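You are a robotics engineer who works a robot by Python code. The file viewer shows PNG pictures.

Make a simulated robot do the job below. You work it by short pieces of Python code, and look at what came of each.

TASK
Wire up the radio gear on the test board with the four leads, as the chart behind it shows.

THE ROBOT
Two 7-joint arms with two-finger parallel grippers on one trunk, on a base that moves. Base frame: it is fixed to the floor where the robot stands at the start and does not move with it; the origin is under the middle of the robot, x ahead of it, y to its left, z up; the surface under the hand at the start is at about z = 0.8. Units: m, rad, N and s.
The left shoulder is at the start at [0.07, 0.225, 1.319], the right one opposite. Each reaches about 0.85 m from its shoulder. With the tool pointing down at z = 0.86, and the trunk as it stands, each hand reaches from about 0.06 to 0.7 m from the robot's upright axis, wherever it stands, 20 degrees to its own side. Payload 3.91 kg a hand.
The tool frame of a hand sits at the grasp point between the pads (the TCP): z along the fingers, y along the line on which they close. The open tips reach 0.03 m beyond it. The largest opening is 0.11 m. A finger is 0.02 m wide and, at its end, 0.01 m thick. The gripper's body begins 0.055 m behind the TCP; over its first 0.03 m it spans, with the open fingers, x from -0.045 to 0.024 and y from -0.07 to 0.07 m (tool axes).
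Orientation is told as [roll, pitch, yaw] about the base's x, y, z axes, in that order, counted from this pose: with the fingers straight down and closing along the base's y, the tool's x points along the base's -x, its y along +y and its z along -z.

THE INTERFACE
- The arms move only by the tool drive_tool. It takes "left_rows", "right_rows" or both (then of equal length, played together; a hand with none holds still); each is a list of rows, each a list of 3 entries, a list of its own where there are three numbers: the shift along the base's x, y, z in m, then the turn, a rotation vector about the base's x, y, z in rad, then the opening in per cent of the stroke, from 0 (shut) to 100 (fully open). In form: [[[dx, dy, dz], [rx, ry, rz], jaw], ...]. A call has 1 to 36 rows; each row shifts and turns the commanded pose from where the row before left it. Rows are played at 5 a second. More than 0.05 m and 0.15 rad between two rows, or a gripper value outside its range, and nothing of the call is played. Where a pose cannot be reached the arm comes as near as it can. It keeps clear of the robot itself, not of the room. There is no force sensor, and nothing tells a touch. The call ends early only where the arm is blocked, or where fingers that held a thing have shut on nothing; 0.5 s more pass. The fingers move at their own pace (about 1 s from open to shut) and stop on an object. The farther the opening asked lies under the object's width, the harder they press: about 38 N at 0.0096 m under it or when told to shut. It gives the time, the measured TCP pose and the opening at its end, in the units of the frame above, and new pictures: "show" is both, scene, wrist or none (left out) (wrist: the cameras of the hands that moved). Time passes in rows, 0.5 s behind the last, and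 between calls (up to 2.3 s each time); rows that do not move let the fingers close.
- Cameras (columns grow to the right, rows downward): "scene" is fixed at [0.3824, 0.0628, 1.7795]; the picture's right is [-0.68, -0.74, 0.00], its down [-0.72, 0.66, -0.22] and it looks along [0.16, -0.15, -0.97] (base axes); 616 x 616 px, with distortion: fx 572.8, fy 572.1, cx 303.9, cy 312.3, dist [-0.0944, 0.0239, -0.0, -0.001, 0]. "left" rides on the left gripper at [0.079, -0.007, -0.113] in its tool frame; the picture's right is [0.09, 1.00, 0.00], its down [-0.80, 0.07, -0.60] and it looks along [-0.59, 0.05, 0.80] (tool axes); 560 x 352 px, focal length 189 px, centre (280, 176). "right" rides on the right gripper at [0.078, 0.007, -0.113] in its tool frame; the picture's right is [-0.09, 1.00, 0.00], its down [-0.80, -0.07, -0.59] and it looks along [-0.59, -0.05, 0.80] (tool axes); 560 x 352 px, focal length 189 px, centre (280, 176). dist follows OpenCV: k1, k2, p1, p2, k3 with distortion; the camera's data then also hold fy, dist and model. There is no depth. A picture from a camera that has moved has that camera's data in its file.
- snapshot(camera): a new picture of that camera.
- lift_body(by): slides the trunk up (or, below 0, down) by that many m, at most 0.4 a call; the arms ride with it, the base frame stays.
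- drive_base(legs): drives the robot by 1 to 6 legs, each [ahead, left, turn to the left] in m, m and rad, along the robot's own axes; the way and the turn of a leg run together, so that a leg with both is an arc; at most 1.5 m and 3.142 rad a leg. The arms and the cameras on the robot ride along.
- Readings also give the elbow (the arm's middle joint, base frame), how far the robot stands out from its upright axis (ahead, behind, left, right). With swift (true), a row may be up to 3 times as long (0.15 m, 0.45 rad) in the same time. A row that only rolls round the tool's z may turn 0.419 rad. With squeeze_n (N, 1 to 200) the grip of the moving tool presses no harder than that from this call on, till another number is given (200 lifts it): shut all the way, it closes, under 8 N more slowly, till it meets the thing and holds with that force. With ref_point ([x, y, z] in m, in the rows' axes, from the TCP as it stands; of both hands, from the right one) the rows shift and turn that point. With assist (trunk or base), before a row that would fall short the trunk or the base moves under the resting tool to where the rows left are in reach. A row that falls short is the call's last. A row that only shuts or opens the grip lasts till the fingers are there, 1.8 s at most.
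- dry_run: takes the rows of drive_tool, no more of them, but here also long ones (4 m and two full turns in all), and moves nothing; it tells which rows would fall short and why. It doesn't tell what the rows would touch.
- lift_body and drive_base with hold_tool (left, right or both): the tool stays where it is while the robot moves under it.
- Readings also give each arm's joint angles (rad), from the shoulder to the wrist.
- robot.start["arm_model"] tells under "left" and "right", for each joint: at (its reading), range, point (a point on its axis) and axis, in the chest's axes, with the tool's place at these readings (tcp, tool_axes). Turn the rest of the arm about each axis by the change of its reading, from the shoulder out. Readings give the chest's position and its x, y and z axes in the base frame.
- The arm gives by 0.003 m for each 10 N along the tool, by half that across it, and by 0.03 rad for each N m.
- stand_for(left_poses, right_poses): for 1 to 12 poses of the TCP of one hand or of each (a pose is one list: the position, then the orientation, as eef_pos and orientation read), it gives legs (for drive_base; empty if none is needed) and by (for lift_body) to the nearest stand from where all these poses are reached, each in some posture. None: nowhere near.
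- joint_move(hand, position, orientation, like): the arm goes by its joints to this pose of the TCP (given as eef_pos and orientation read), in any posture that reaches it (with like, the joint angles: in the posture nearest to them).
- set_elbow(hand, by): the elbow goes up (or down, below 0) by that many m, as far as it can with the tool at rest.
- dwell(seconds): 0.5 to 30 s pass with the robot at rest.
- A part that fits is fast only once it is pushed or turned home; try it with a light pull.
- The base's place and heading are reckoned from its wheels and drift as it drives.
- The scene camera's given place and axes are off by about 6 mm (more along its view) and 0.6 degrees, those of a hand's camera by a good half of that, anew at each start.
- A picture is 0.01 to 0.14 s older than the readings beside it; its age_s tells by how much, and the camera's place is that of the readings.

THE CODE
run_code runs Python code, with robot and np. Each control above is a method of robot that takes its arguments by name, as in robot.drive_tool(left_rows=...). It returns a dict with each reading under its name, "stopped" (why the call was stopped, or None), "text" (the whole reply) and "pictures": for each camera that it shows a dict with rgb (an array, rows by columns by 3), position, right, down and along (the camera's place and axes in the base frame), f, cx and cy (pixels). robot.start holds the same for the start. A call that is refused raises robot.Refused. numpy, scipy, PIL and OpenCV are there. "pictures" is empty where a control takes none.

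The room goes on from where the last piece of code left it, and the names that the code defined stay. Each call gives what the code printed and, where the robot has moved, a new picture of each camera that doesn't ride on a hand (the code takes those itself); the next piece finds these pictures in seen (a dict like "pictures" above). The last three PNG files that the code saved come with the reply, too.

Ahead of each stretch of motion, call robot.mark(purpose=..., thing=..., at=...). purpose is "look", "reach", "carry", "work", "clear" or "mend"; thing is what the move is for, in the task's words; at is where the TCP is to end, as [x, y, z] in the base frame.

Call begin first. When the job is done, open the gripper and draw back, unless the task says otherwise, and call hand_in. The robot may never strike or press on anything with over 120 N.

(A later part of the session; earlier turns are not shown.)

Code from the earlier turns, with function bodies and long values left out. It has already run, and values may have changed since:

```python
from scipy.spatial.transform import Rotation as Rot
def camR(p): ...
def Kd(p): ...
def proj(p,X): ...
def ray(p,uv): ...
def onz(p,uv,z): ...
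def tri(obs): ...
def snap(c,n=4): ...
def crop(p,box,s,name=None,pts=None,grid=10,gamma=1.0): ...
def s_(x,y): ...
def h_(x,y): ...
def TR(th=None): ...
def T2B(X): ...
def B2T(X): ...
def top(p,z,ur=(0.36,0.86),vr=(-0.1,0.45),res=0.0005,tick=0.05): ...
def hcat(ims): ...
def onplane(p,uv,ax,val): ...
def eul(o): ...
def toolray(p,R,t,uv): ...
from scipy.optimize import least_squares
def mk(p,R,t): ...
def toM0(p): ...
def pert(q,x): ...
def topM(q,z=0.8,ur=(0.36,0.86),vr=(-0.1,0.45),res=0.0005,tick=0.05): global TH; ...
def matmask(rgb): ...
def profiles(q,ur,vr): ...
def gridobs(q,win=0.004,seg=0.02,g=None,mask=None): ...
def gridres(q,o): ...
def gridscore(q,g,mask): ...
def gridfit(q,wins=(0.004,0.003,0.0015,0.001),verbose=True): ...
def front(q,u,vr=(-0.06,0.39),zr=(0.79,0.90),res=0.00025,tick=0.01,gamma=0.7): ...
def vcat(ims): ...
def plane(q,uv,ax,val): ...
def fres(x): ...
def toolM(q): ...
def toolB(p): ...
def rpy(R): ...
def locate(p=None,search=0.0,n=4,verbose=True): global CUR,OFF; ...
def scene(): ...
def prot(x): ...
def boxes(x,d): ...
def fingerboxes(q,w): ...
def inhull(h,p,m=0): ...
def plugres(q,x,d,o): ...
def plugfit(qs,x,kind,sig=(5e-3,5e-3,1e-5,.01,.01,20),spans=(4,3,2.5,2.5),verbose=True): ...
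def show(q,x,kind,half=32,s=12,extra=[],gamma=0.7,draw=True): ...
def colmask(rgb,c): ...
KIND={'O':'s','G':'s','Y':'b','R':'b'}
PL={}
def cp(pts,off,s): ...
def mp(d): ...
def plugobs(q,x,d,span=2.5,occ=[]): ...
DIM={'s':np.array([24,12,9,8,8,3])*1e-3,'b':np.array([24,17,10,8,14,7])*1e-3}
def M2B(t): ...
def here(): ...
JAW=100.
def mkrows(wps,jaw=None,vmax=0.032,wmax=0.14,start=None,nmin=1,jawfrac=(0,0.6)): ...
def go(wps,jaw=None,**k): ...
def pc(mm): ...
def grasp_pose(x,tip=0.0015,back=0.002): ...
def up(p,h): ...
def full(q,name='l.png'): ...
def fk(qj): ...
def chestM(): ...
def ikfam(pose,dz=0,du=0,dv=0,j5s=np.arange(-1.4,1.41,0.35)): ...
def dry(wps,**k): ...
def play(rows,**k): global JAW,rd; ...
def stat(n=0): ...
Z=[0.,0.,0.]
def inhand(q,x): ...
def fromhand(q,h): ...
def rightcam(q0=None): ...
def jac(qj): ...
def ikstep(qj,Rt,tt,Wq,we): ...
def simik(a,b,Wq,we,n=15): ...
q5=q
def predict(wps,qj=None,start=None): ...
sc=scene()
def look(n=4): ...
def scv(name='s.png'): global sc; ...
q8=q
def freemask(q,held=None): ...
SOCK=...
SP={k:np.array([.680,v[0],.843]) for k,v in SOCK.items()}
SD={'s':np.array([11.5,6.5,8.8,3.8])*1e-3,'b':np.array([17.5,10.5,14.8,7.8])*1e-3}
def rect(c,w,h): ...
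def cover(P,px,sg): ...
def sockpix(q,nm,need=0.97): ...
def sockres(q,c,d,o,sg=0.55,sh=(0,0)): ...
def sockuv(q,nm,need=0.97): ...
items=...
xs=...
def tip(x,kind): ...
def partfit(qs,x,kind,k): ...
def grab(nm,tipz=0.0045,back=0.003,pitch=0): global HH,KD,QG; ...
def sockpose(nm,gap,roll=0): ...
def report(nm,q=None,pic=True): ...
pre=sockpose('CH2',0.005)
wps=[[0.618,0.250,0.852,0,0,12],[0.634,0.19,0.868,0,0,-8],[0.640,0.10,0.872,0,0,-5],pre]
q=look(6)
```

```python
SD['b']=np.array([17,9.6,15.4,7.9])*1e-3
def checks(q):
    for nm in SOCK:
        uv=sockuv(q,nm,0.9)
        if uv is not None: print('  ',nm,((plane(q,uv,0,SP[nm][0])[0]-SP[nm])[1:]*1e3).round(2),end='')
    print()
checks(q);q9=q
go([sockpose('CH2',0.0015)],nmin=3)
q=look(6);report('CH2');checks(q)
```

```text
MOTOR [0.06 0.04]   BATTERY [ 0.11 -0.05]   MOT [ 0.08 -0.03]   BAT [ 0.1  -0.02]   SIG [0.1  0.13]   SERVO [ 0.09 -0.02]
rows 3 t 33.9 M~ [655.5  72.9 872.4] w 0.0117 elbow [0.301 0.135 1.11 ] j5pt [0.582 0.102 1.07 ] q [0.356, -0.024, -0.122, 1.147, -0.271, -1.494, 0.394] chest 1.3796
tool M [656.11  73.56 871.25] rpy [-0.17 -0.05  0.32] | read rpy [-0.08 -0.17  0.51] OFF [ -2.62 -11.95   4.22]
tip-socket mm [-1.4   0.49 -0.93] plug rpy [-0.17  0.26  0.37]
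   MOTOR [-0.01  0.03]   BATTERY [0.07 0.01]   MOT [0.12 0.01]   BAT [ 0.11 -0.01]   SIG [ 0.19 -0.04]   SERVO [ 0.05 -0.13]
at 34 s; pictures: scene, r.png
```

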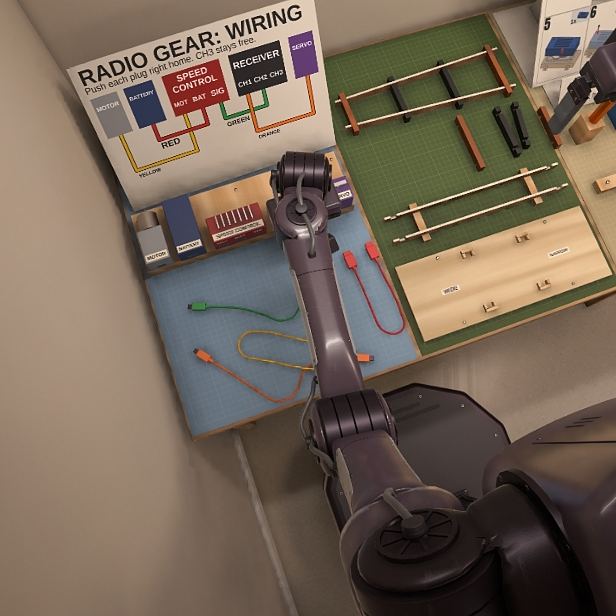

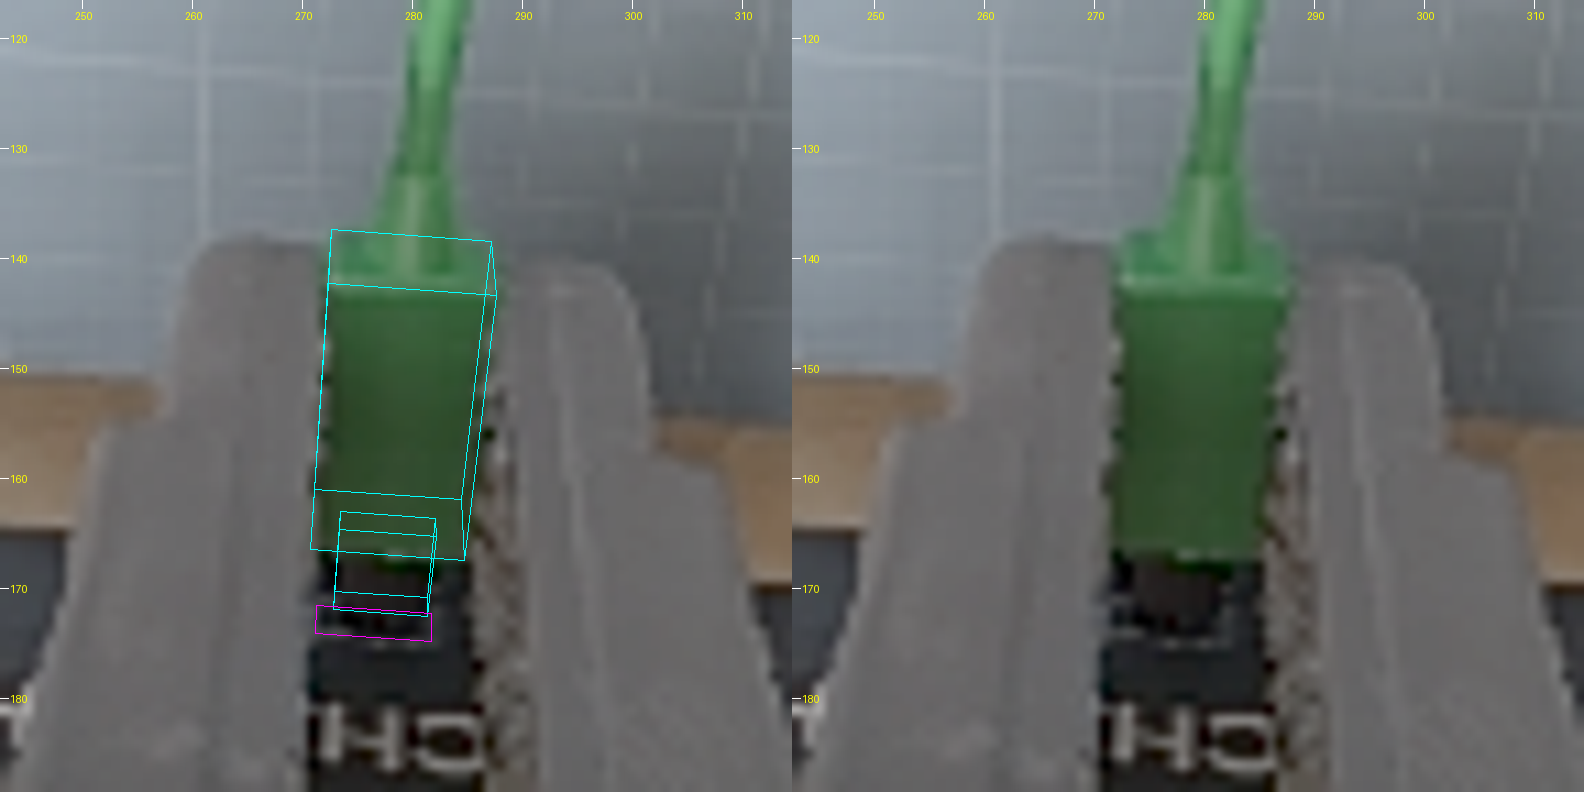

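```python
def shift(ds,jaw=None):
    return play([[T2B(np.array(d)*1e-3).tolist(),Z,JAW if jaw is None else jaw] for d in ds])
robot.mark(purpose='work',thing='green plug into receiver CH2',at=M2B(sockpose('CH2',-0.008)))
shift([[0.4,-0.35,0.8],[0.8,0,0],[1.0,0,0],[1.0,0,0]])
q=look(6);report('CH2')
```

```text
rows 4 t 35.0 M~ [658.3  72.6 871.7] w 0.0117 elbow [0.305 0.135 1.112] j5pt [0.586 0.101 1.071] q [0.37, -0.026, -0.124, 1.129, -0.267, -1.494, 0.394] chest 1.3796
tool M [658.67  72.32 871.78] rpy [-0.13  0.05  0.34] | read rpy [ 0.06 -0.01  0.61] OFF [ -3.18 -14.43   3.55]
tip-socket mm [ 1.11 -0.72 -0.44] plug rpy [-0.13  0.36  0.39]
at 35 s; pictures: scene, r.png
```

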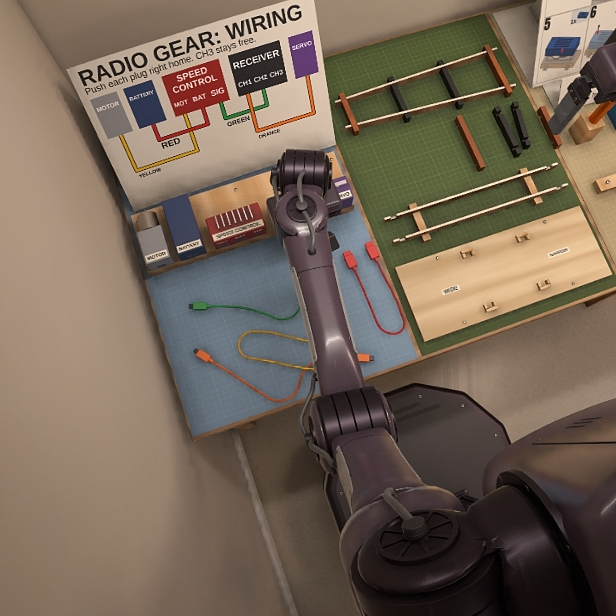

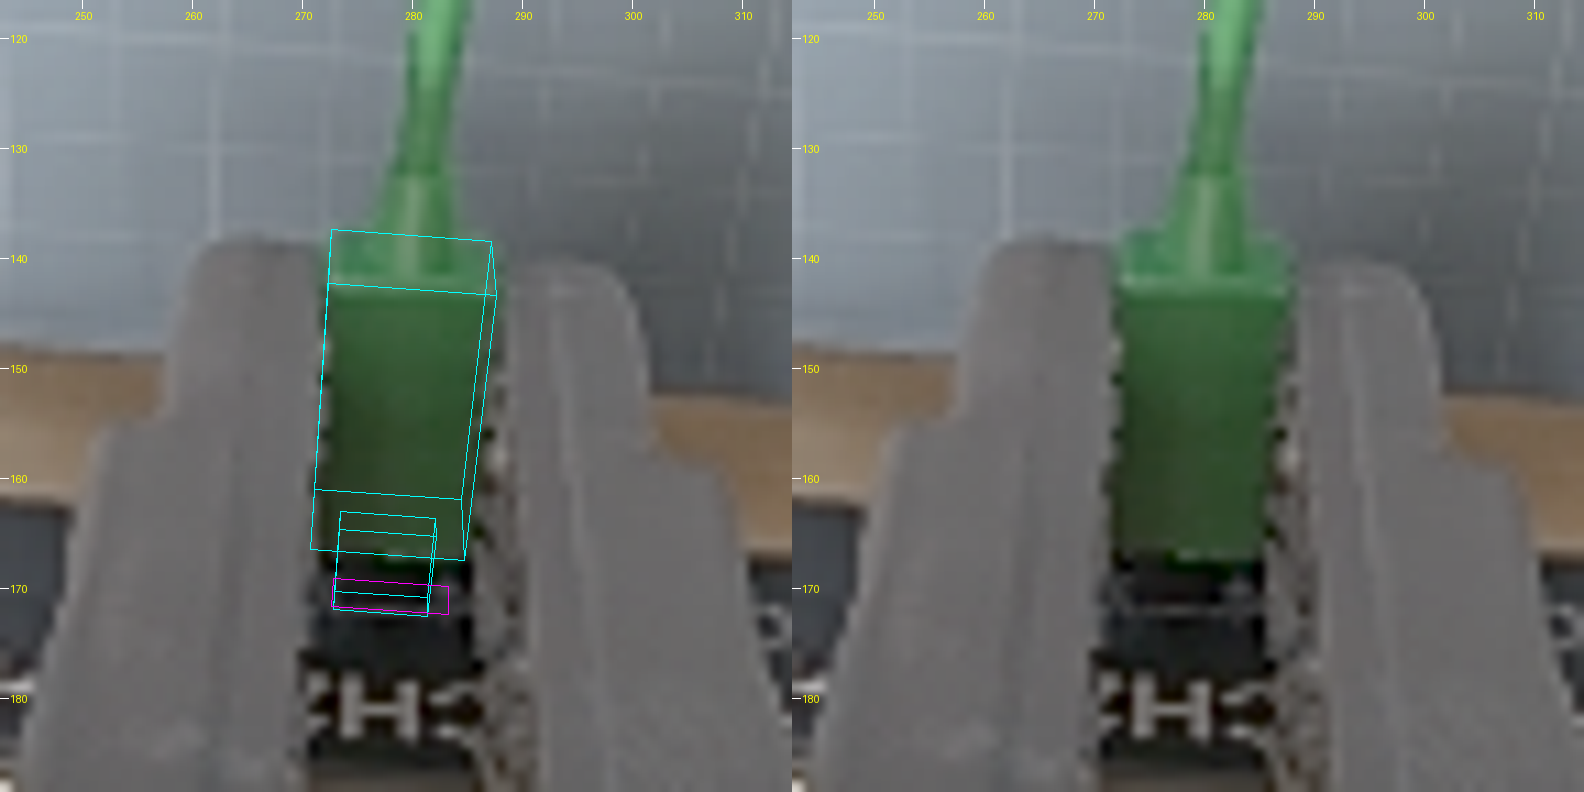

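```python
shift([[0.6,0.5,0.35],[1.2,0,0],[1.2,0,0],[1.0,0,0]])
q=look(6);report('CH2')
```

```text
rows 4 t 35.9 M~ [661.1  70.7 872.8] w 0.0117 elbow [0.307 0.132 1.112] j5pt [0.588 0.099 1.07 ] q [0.384, -0.028, -0.122, 1.108, -0.265, -1.492, 0.393] chest 1.3785
tool M [660.27  72.54 871.87] rpy [-0.1   0.37  0.31] | read rpy [-0.04  0.23  0.55] OFF [ -2.19 -11.67   3.19]
tip-socket mm [ 2.55 -0.5  -0.47] plug rpy [-0.1   0.68  0.35]
at 36 s; pictures: scene, r.png
```

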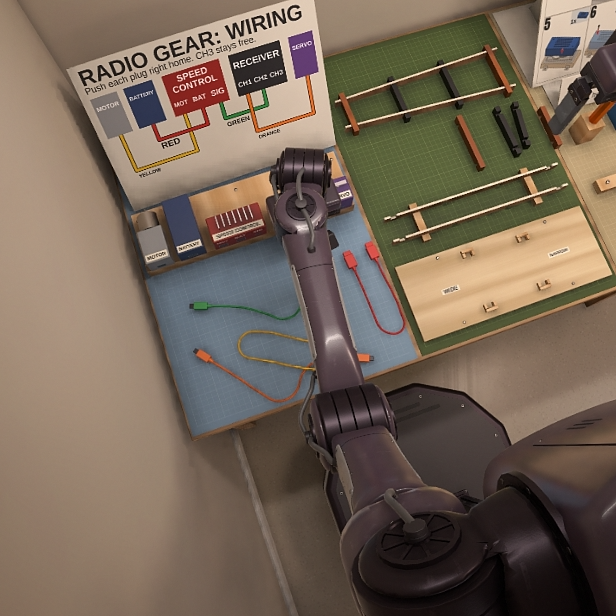

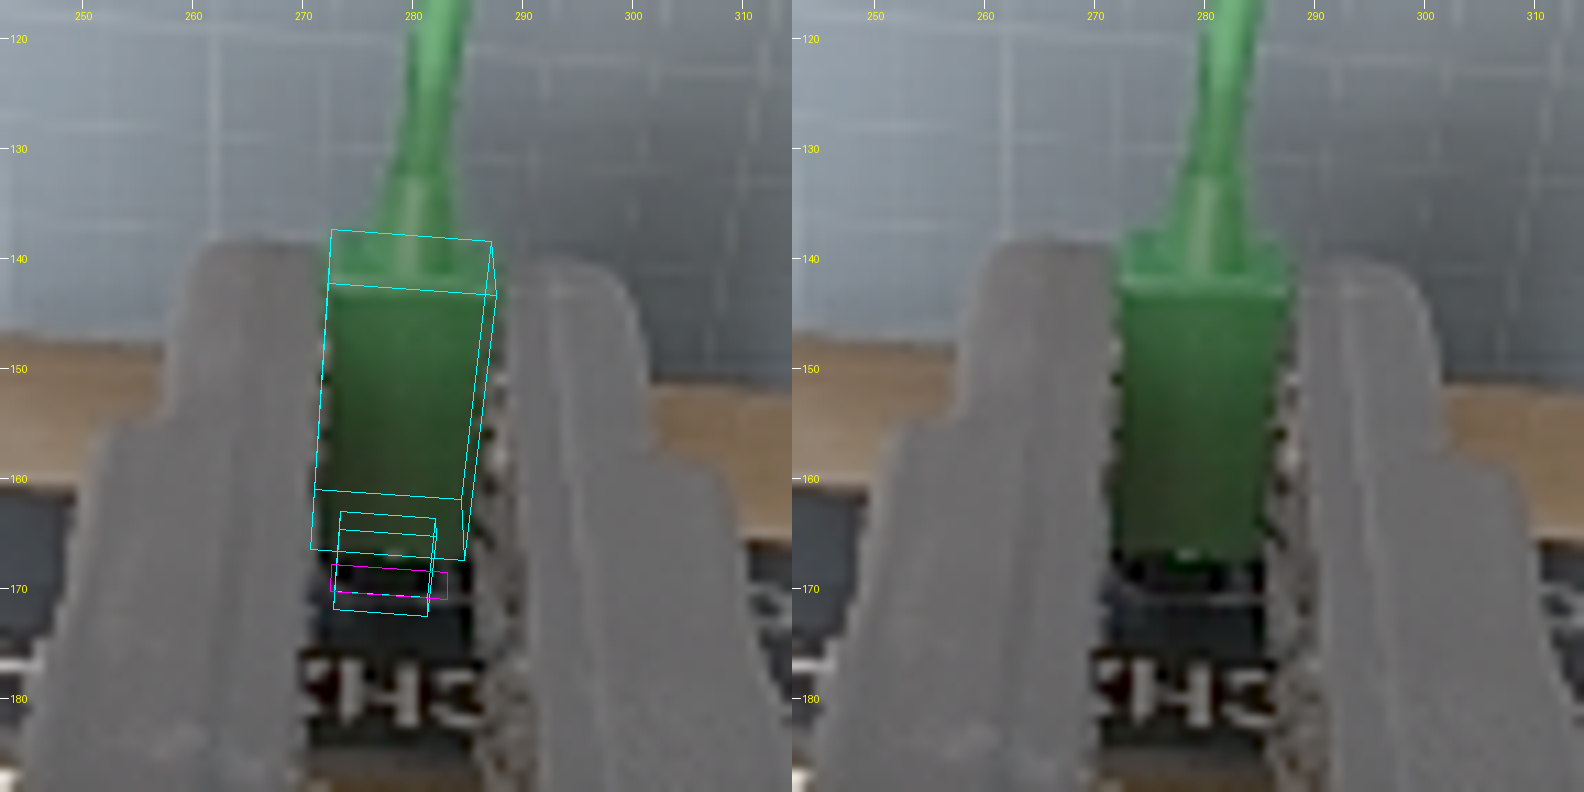

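```python
shift([[1,0.2,0.2],[1,0,0],[1,0,0]])
q=look(6);report('CH2')
```

```text
rows 3 t 36.7 M~ [663.   73.3 871. ] w 0.0117 elbow [0.311 0.135 1.113] j5pt [0.592 0.102 1.071] q [0.396, -0.028, -0.12, 1.093, -0.267, -1.492, 0.389] chest 1.3785
tool M [662.43  73.03 871.93] rpy [-0.11  0.52  0.24] | read rpy [0.04 0.35 0.38] OFF [ -2.75 -12.92   3.6 ]
tip-socket mm [ 4.63 -0.04 -0.47] plug rpy [-0.11  0.83  0.29]
at 37 s; pictures: scene, r.png
```

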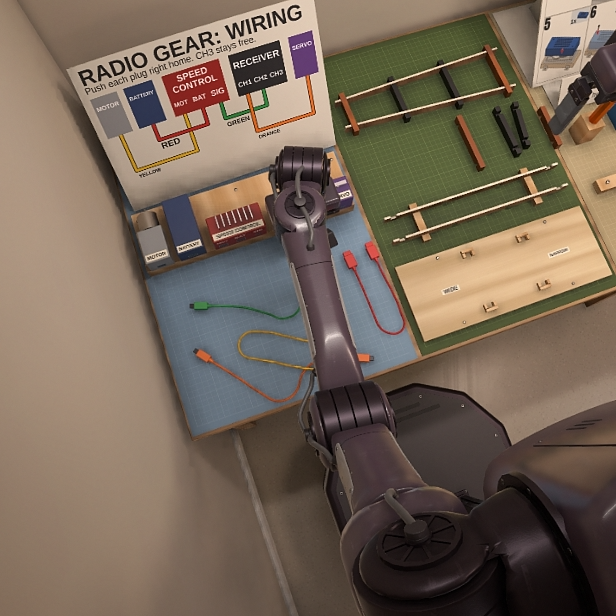

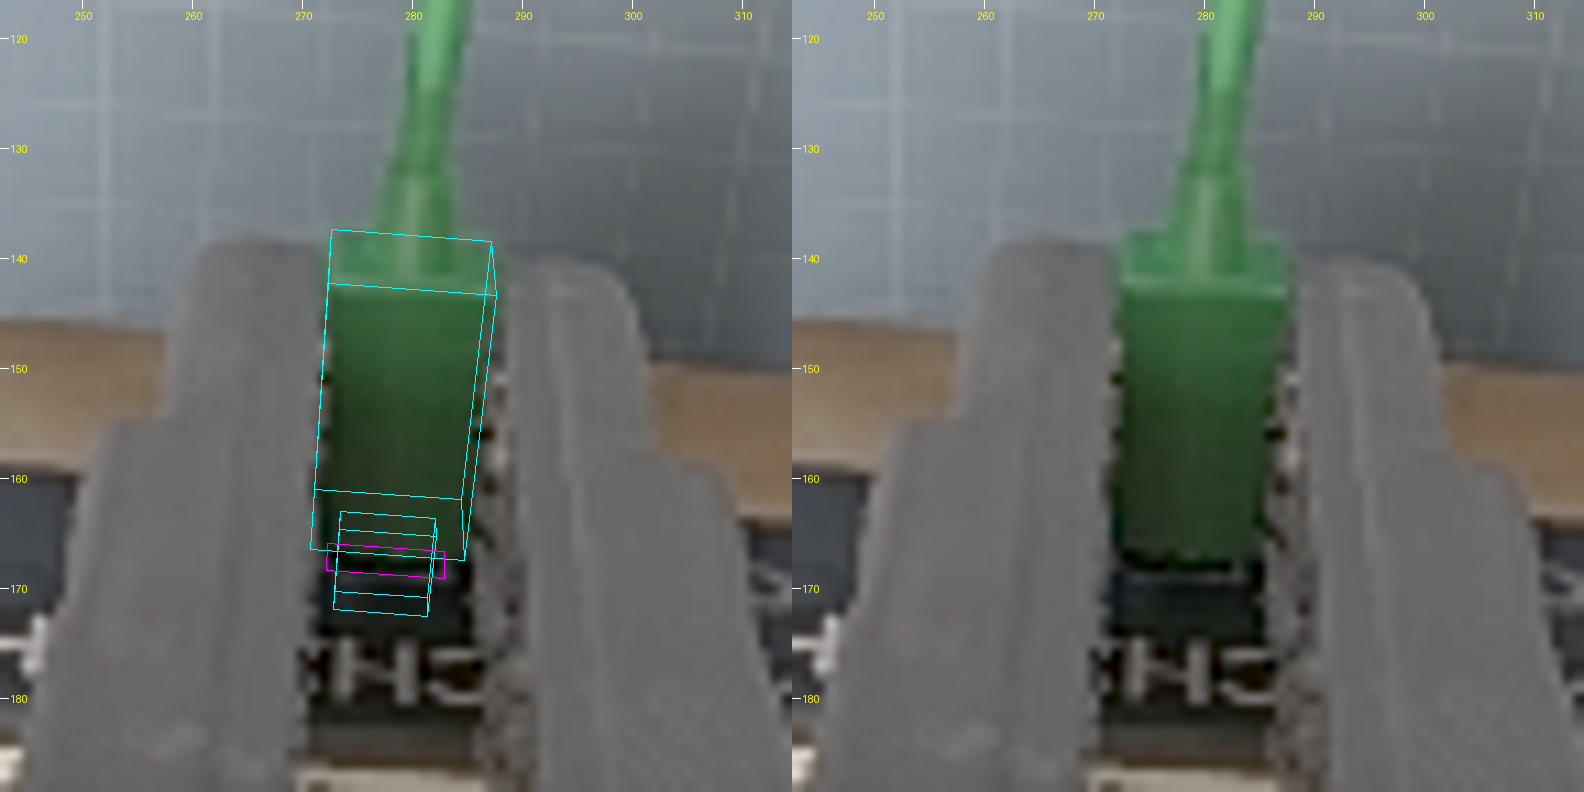

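```python
shift([[1.25,0,0]]*4)
q=look(6);report('CH2')
```

```text
rows 4 t 37.8 M~ [666.8  71.9 872.2] w 0.0117 elbow [0.315 0.131 1.116] j5pt [0.596 0.099 1.071] q [0.417, -0.031, -0.119, 1.063, -0.264, -1.489, 0.386] chest 1.3781
tool M [666.38  73.1  872.07] rpy [-0.08  0.77  0.21] | read rpy [0.05 0.66 0.49] OFF [ -1.9  -11.48   3.35]
tip-socket mm [ 8.44  0.04 -0.43] plug rpy [-0.08  1.08  0.26]
at 38 s; pictures: scene, r.png
```

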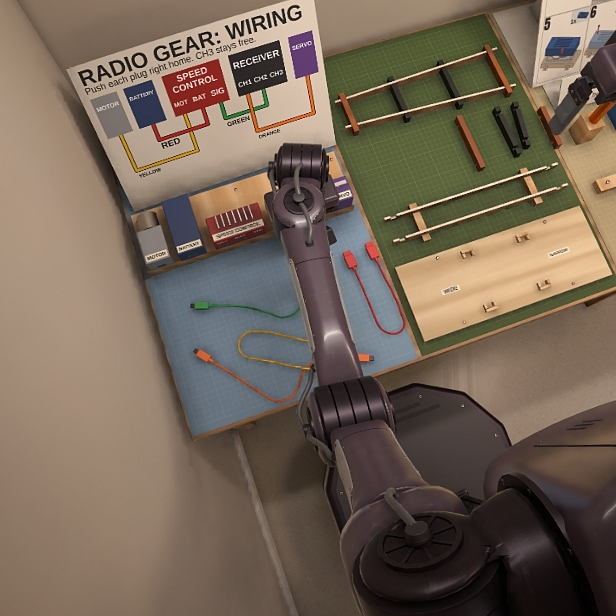

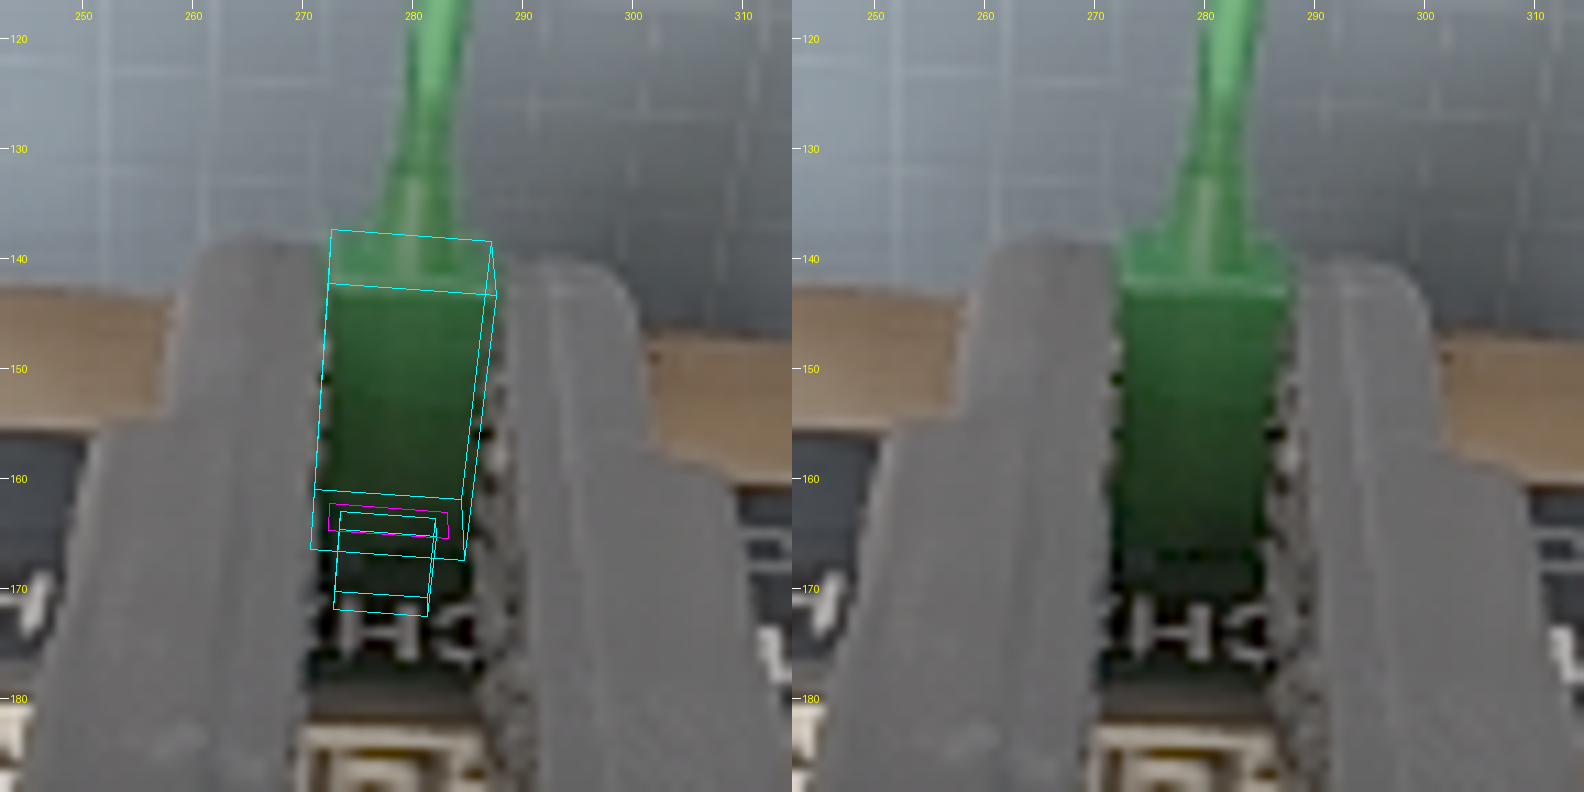

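```python
shift([[0.9,0,0]]*2)
q=look(6);report('CH2',pic=False)
shift([[-3,0,0],[-3,0,0],[-2,0,0],[-1,0,0]])
q=look(6);report('CH2')
```

```text
rows 2 t 38.3 M~ [667.7  73.4 872.1] w 0.0117 elbow [0.317 0.134 1.118] j5pt [0.597 0.103 1.071] q [0.422, -0.031, -0.117, 1.052, -0.264, -1.489, 0.384] chest 1.3792
tool M [666.51  73.12 872.12] rpy [-0.09  0.97  0.16] | read rpy [0.03 0.82 0.43] OFF [ -2.29 -11.16   4.53]
tip-socket mm [ 8.47  0.03 -0.45] plug rpy [-0.09  1.28  0.21]
rows 4 t 39.4 M~ [666.7  73.6 872.9] w 0.0117 elbow [0.312 0.136 1.111] j5pt [0.593 0.102 1.07 ] q [0.387, -0.026, -0.124, 1.11, -0.264, -1.485, 0.391] chest 1.3772
tool M [665.82  73.13 871.82] rpy [-0.19 -0.22  0.32] | read rpy [-0.09 -0.25  0.46] OFF [ -3.28 -12.59   3.19]
tip-socket mm [ 8.39  0.05 -0.29] plug rpy [-0.19  0.09  0.37]
at 39 s; pictures: scene, r.png
```

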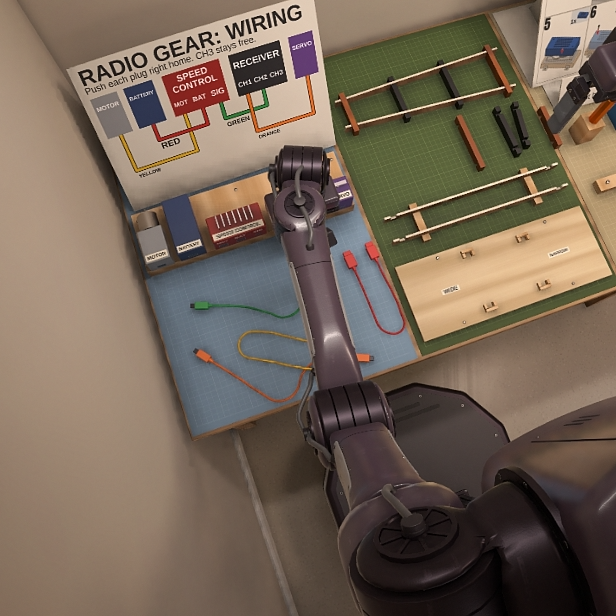

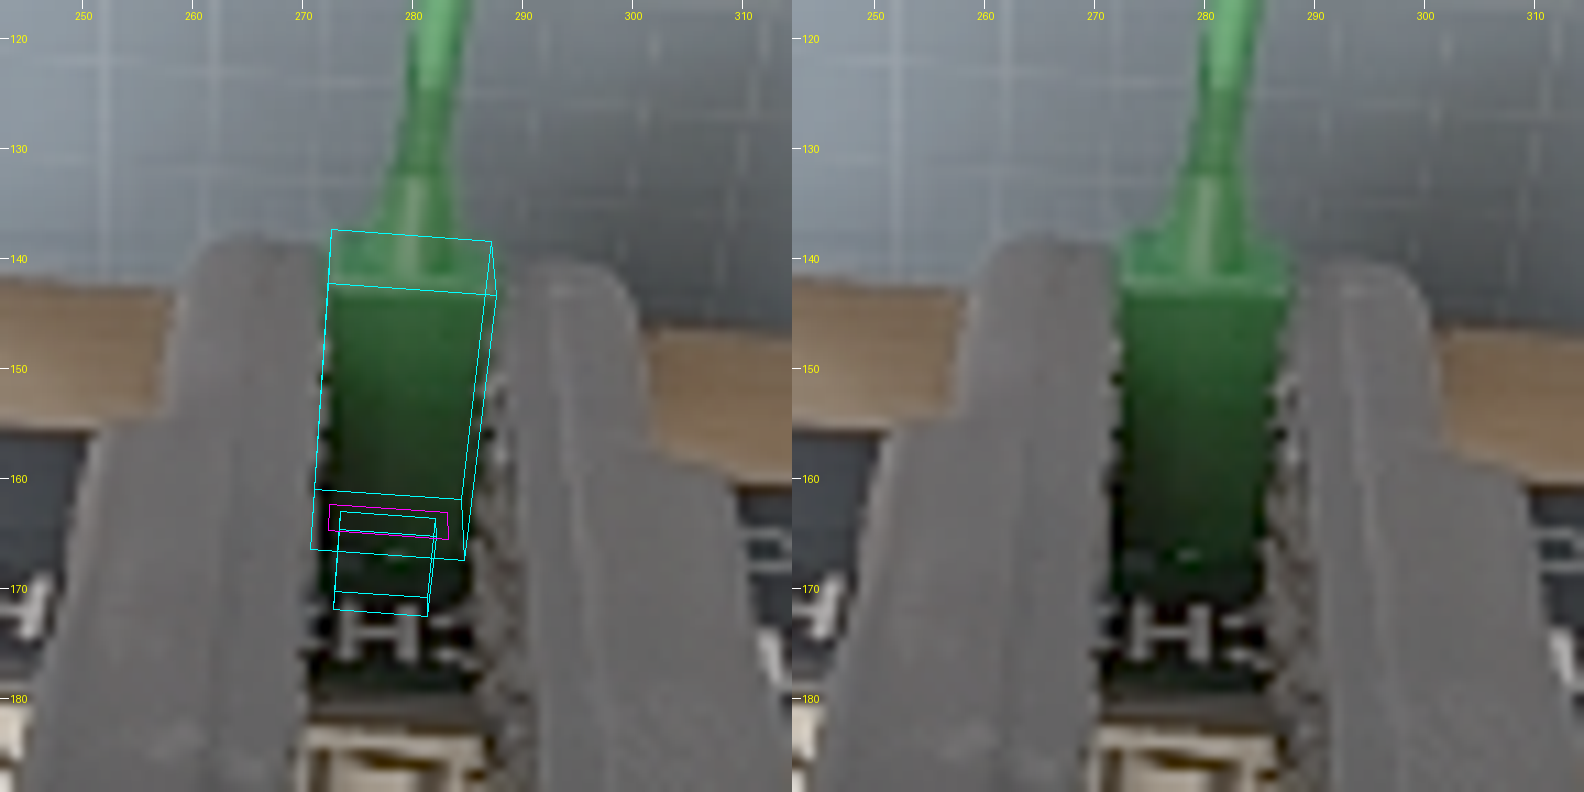

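```python
qin=q
x=plugfit([sc],[0.600,0.2915,0.80475,0,0,72],'s',spans=(2.5,2,2))
sc=scene()
x=plugfit([sc],x,'s',spans=(2.5,2,2))
x=plugfit([sc,q],x,'s',sig=(3e-3,3e-3,5e-4,1,2,10),spans=(2.5,2,2));PL['G1']=x
g=grasp_pose(x,tip=0.0045,back=0.003)
def release(name,w,relax=1.6):
    h=here()
    robot.mark(purpose='clear',thing=name,at=M2B(up(h,0.02)))
    play([[T2B([relax*1e-3,0,0]).tolist(),Z,0.],[Z,Z,pc(w)]])
    return h
h=here()
wps=[[h[0]-0.003,h[1],0.892,0,0,0],[0.635,0.17,0.888,0,0,32],up(g,0.015)]
dry(wps+[g]);predict(wps)
release('green plug in CH2',19)
robot.mark(purpose='reach',thing='green lead, left plug',at=M2B(g))
go(wps,jaw=pc(26),jawfrac=(0.3,0.31))
q=look();full(q)
x=plugfit([sc,q,qin],x,'s',sig=(3e-3,3e-3,5e-4,1,2,10),spans=(2.5,2,2))
partfit([sc,q,qin],x,'s',0)
xin=np.r_[SP['CH2']-[0.0113,0,0],0,0,0]
hcat([show(q,x,'s',half=28,s=12),show(qin,x,'s',half=28,s=12)]).save('r.png');scv()
```

```text
plug [599.75 292.2  804.75] [-0.   -0.   72.69] n 27 rms 0.14 mean -0.06
plug [601.74 291.63 804.75] [-0.  -0.  71.3] n 15 rms 0.17 mean -0.16
plug [599.85 286.15 805.06] [-0.32  1.55 73.2 ] n 76 rms 0.13 mean -0.07
8 every row is in reach
pred [ 0.22  0.05  0.3   1.26  0.14 -1.48  0.83] elbow [0.262 0.166 1.092] j5pt [0.531 0.251 1.046] vmin [0.133 0.102] vmax [0.166 0.251]
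rows 2 t 40.4 M~ [664.4  71.2 873.9] w 0.0188 elbow [0.31  0.133 1.113] j5pt [0.591 0.099 1.072] q [0.393, -0.028, -0.124, 1.103, -0.264, -1.487, 0.389] chest 1.3788
rows 12 t 43.2 M~ [598.6 283.2 849.1] w 0.0258 elbow [0.259 0.166 1.094] j5pt [0.528 0.251 1.048] q [0.213, 0.049, 0.302, 1.264, 0.159, -1.485, 0.806] chest 1.3791
tool M [600.01 282.36 849.9 ] rpy [ 0.18  0.44 72.9 ] | read rpy [ 0.35  0.27 73.06] OFF [  0.18 -12.27   3.52]
plug [599.36 284.7  805.17] [-0.88  1.6  72.43] n 170 rms 0.10 mean -0.02
  part 0 centre [599.33 284.61 805.24] bias -0.02 n 148 sd 0.10 sig [0.01 0.05 0.04 0.01]
at 43 s; pictures: scene, l.png, r.png, s.png
```

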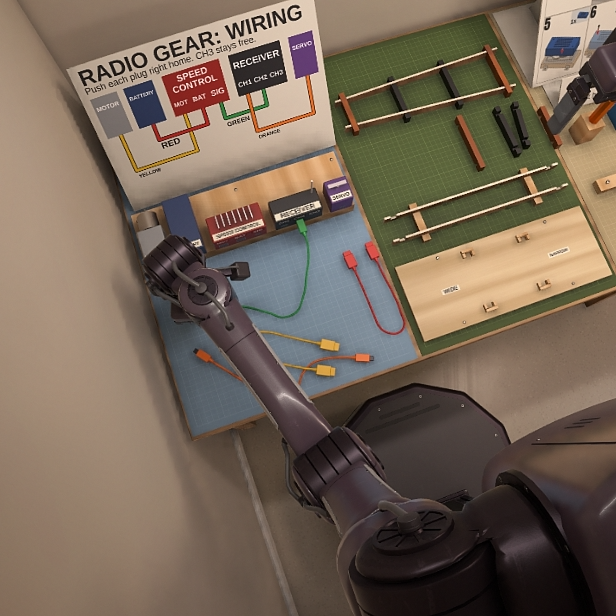

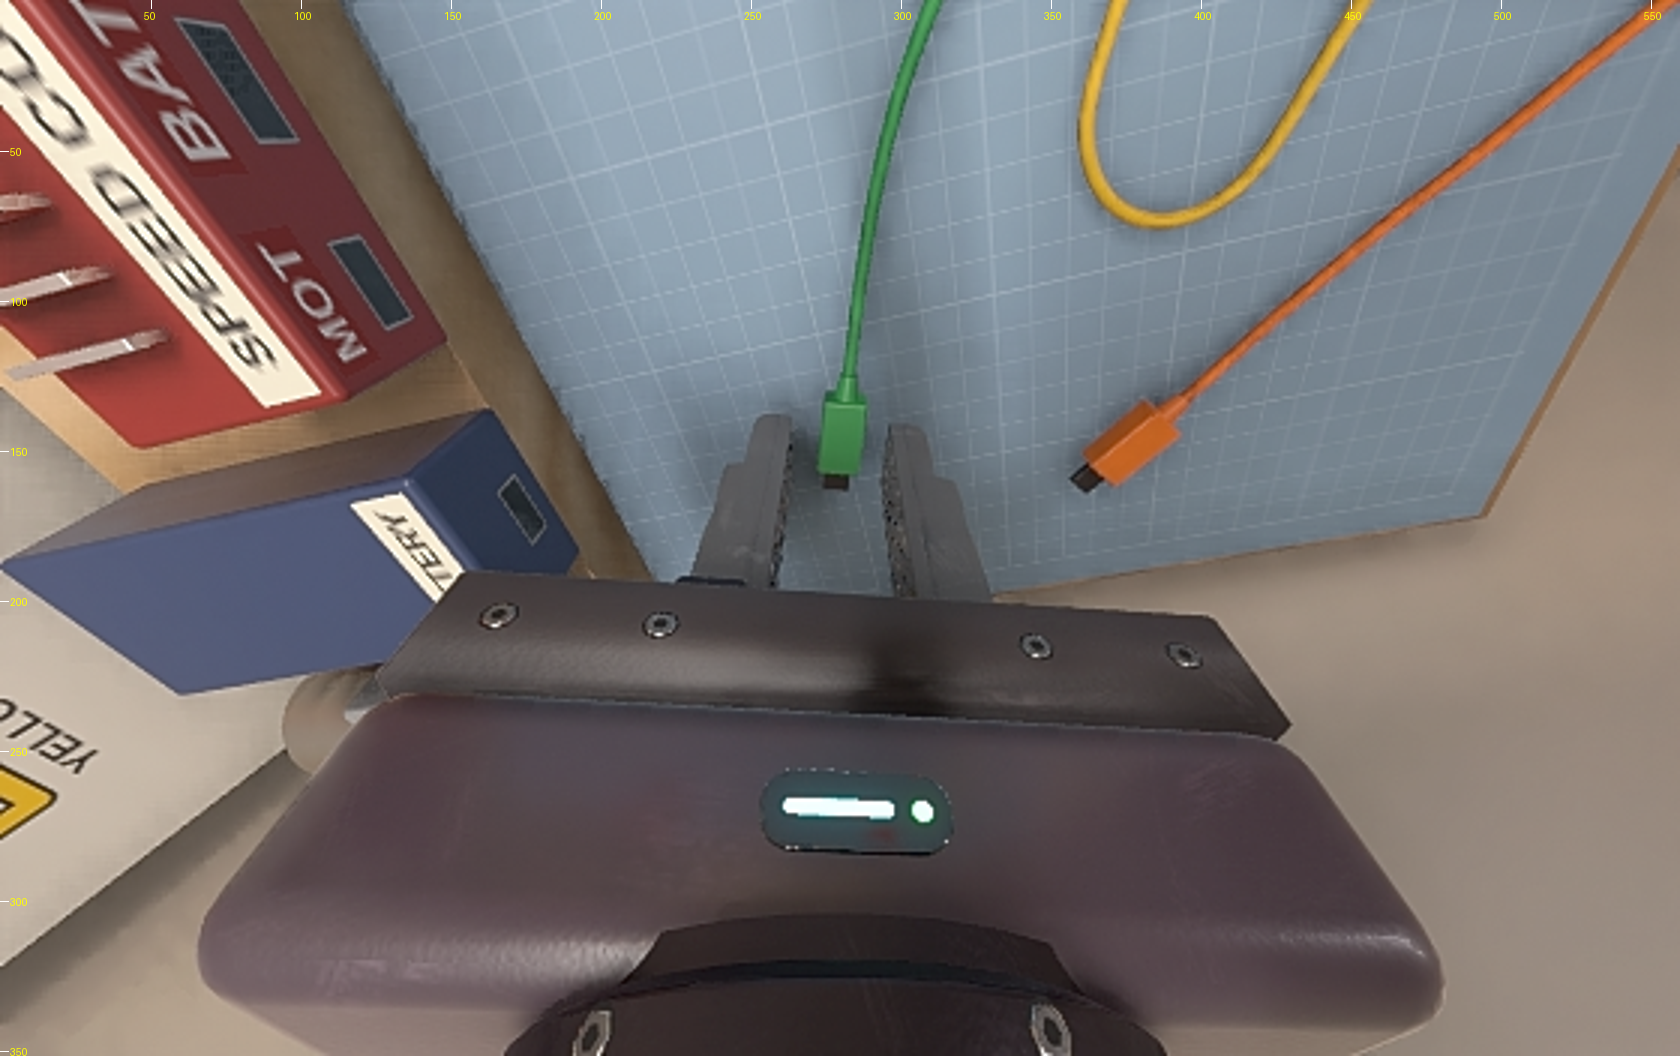

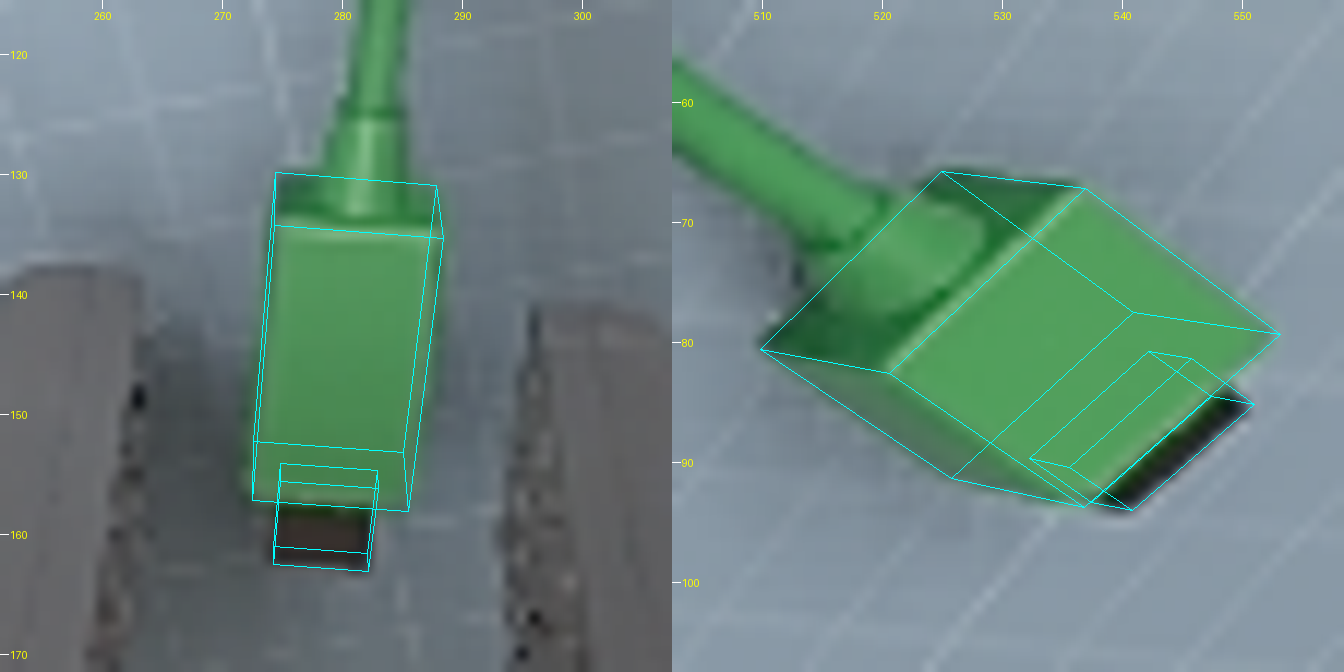

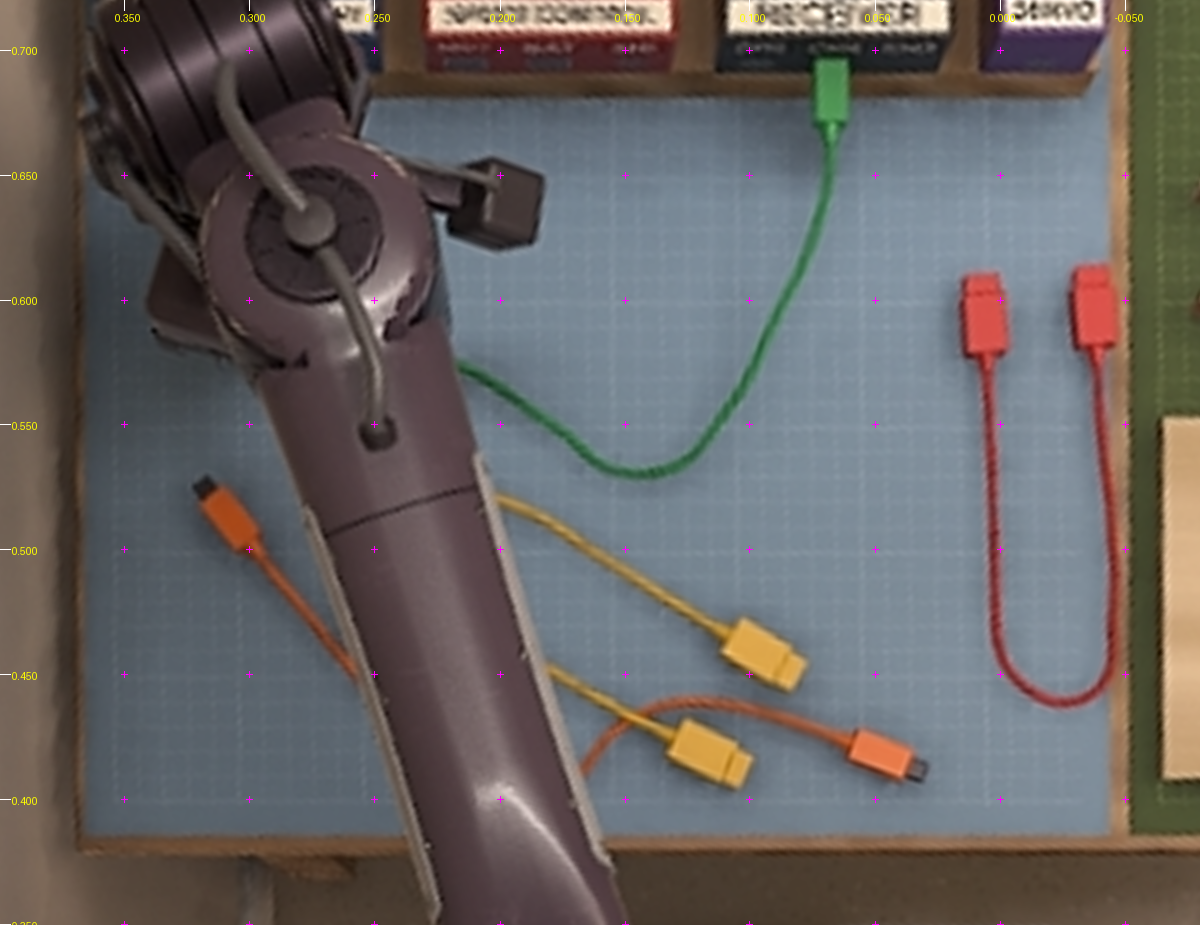

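```python
q10=q
PL['G1']=plugfit([q],np.r_[x[:2],0.805,0,0.5,x[5]],'s',spans=(2.5,2))
grab('G1')
pre=sockpose('SIG',0.004)
wps=[[0.604,0.274,0.853,0,0,64],[0.625,0.215,0.870,0,0,34],[0.643,0.162,0.872,0,0,7],pre]
dry(wps);predict(wps)
robot.mark(purpose='carry',thing='green lead to speed control SIG',at=M2B(pre))
go(wps)
q=look(6);e=report('SIG');checks(q);scv()
```

```text
plug [599.25 284.63 805.  ] [-0.    0.5  71.62] n 63 rms 0.10 mean 0.07
rows 4 t 44.9 M~ [599.9 282.3 835.2] w 0.012 elbow [0.262 0.167 1.094] j5pt [0.529 0.249 1.036] q [0.209, 0.052, 0.291, 1.223, 0.157, -1.435, 0.803] chest 1.3791
tool M [598.13 281.87 834.6 ] rpy [ 0.27 -0.46 72.01] | read rpy [ 0.4  -0.62 72.29] OFF [ -1.55 -13.44   3.79]
expected in hand [  2.73  -0.34 -29.62] [-0.27  0.96 -0.39]
plug [598.72 284.83 805.  ] [ 0.27  0.5  72.33] n 48 rms 0.16 mean -0.08
in hand [  2.76   0.22 -29.62] [0.   0.96 0.32] tip [ 22.51   0.33 -29.95]
8 every row is in reach
pred [ 0.33  0.04  0.03  1.18 -0.32 -1.49  0.27] elbow [0.295 0.157 1.106] j5pt [0.578 0.17  1.068] vmin [0.156 0.17 ] vmax [0.167 0.248]
rows 12 t 47.6 M~ [652.8 147.3 872.3] w 0.012 elbow [0.291 0.153 1.104] j5pt [0.574 0.169 1.07 ] q [0.318, 0.03, 0.044, 1.203, -0.316, -1.503, 0.251] chest 1.379
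tool M [652.26 150.43 873.03] rpy [-0.4  -0.55 -0.63] | read rpy [-0.32 -0.65 -0.55] OFF [ -2.54 -12.32   3.27]
tip-socket mm [-4.77  1.15  0.37] plug rpy [-0.4   0.41 -0.32]
   MOTOR [0.12 0.02]   BATTERY [ 0.14 -0.03]   MOT [ 0.07 -0.03]   CH1 [-0.02 -0.18]   CH2 [-0.92  1.62]   SERVO [-0.23 -0.09]
at 48 s; pictures: scene, r.png, s.png
```

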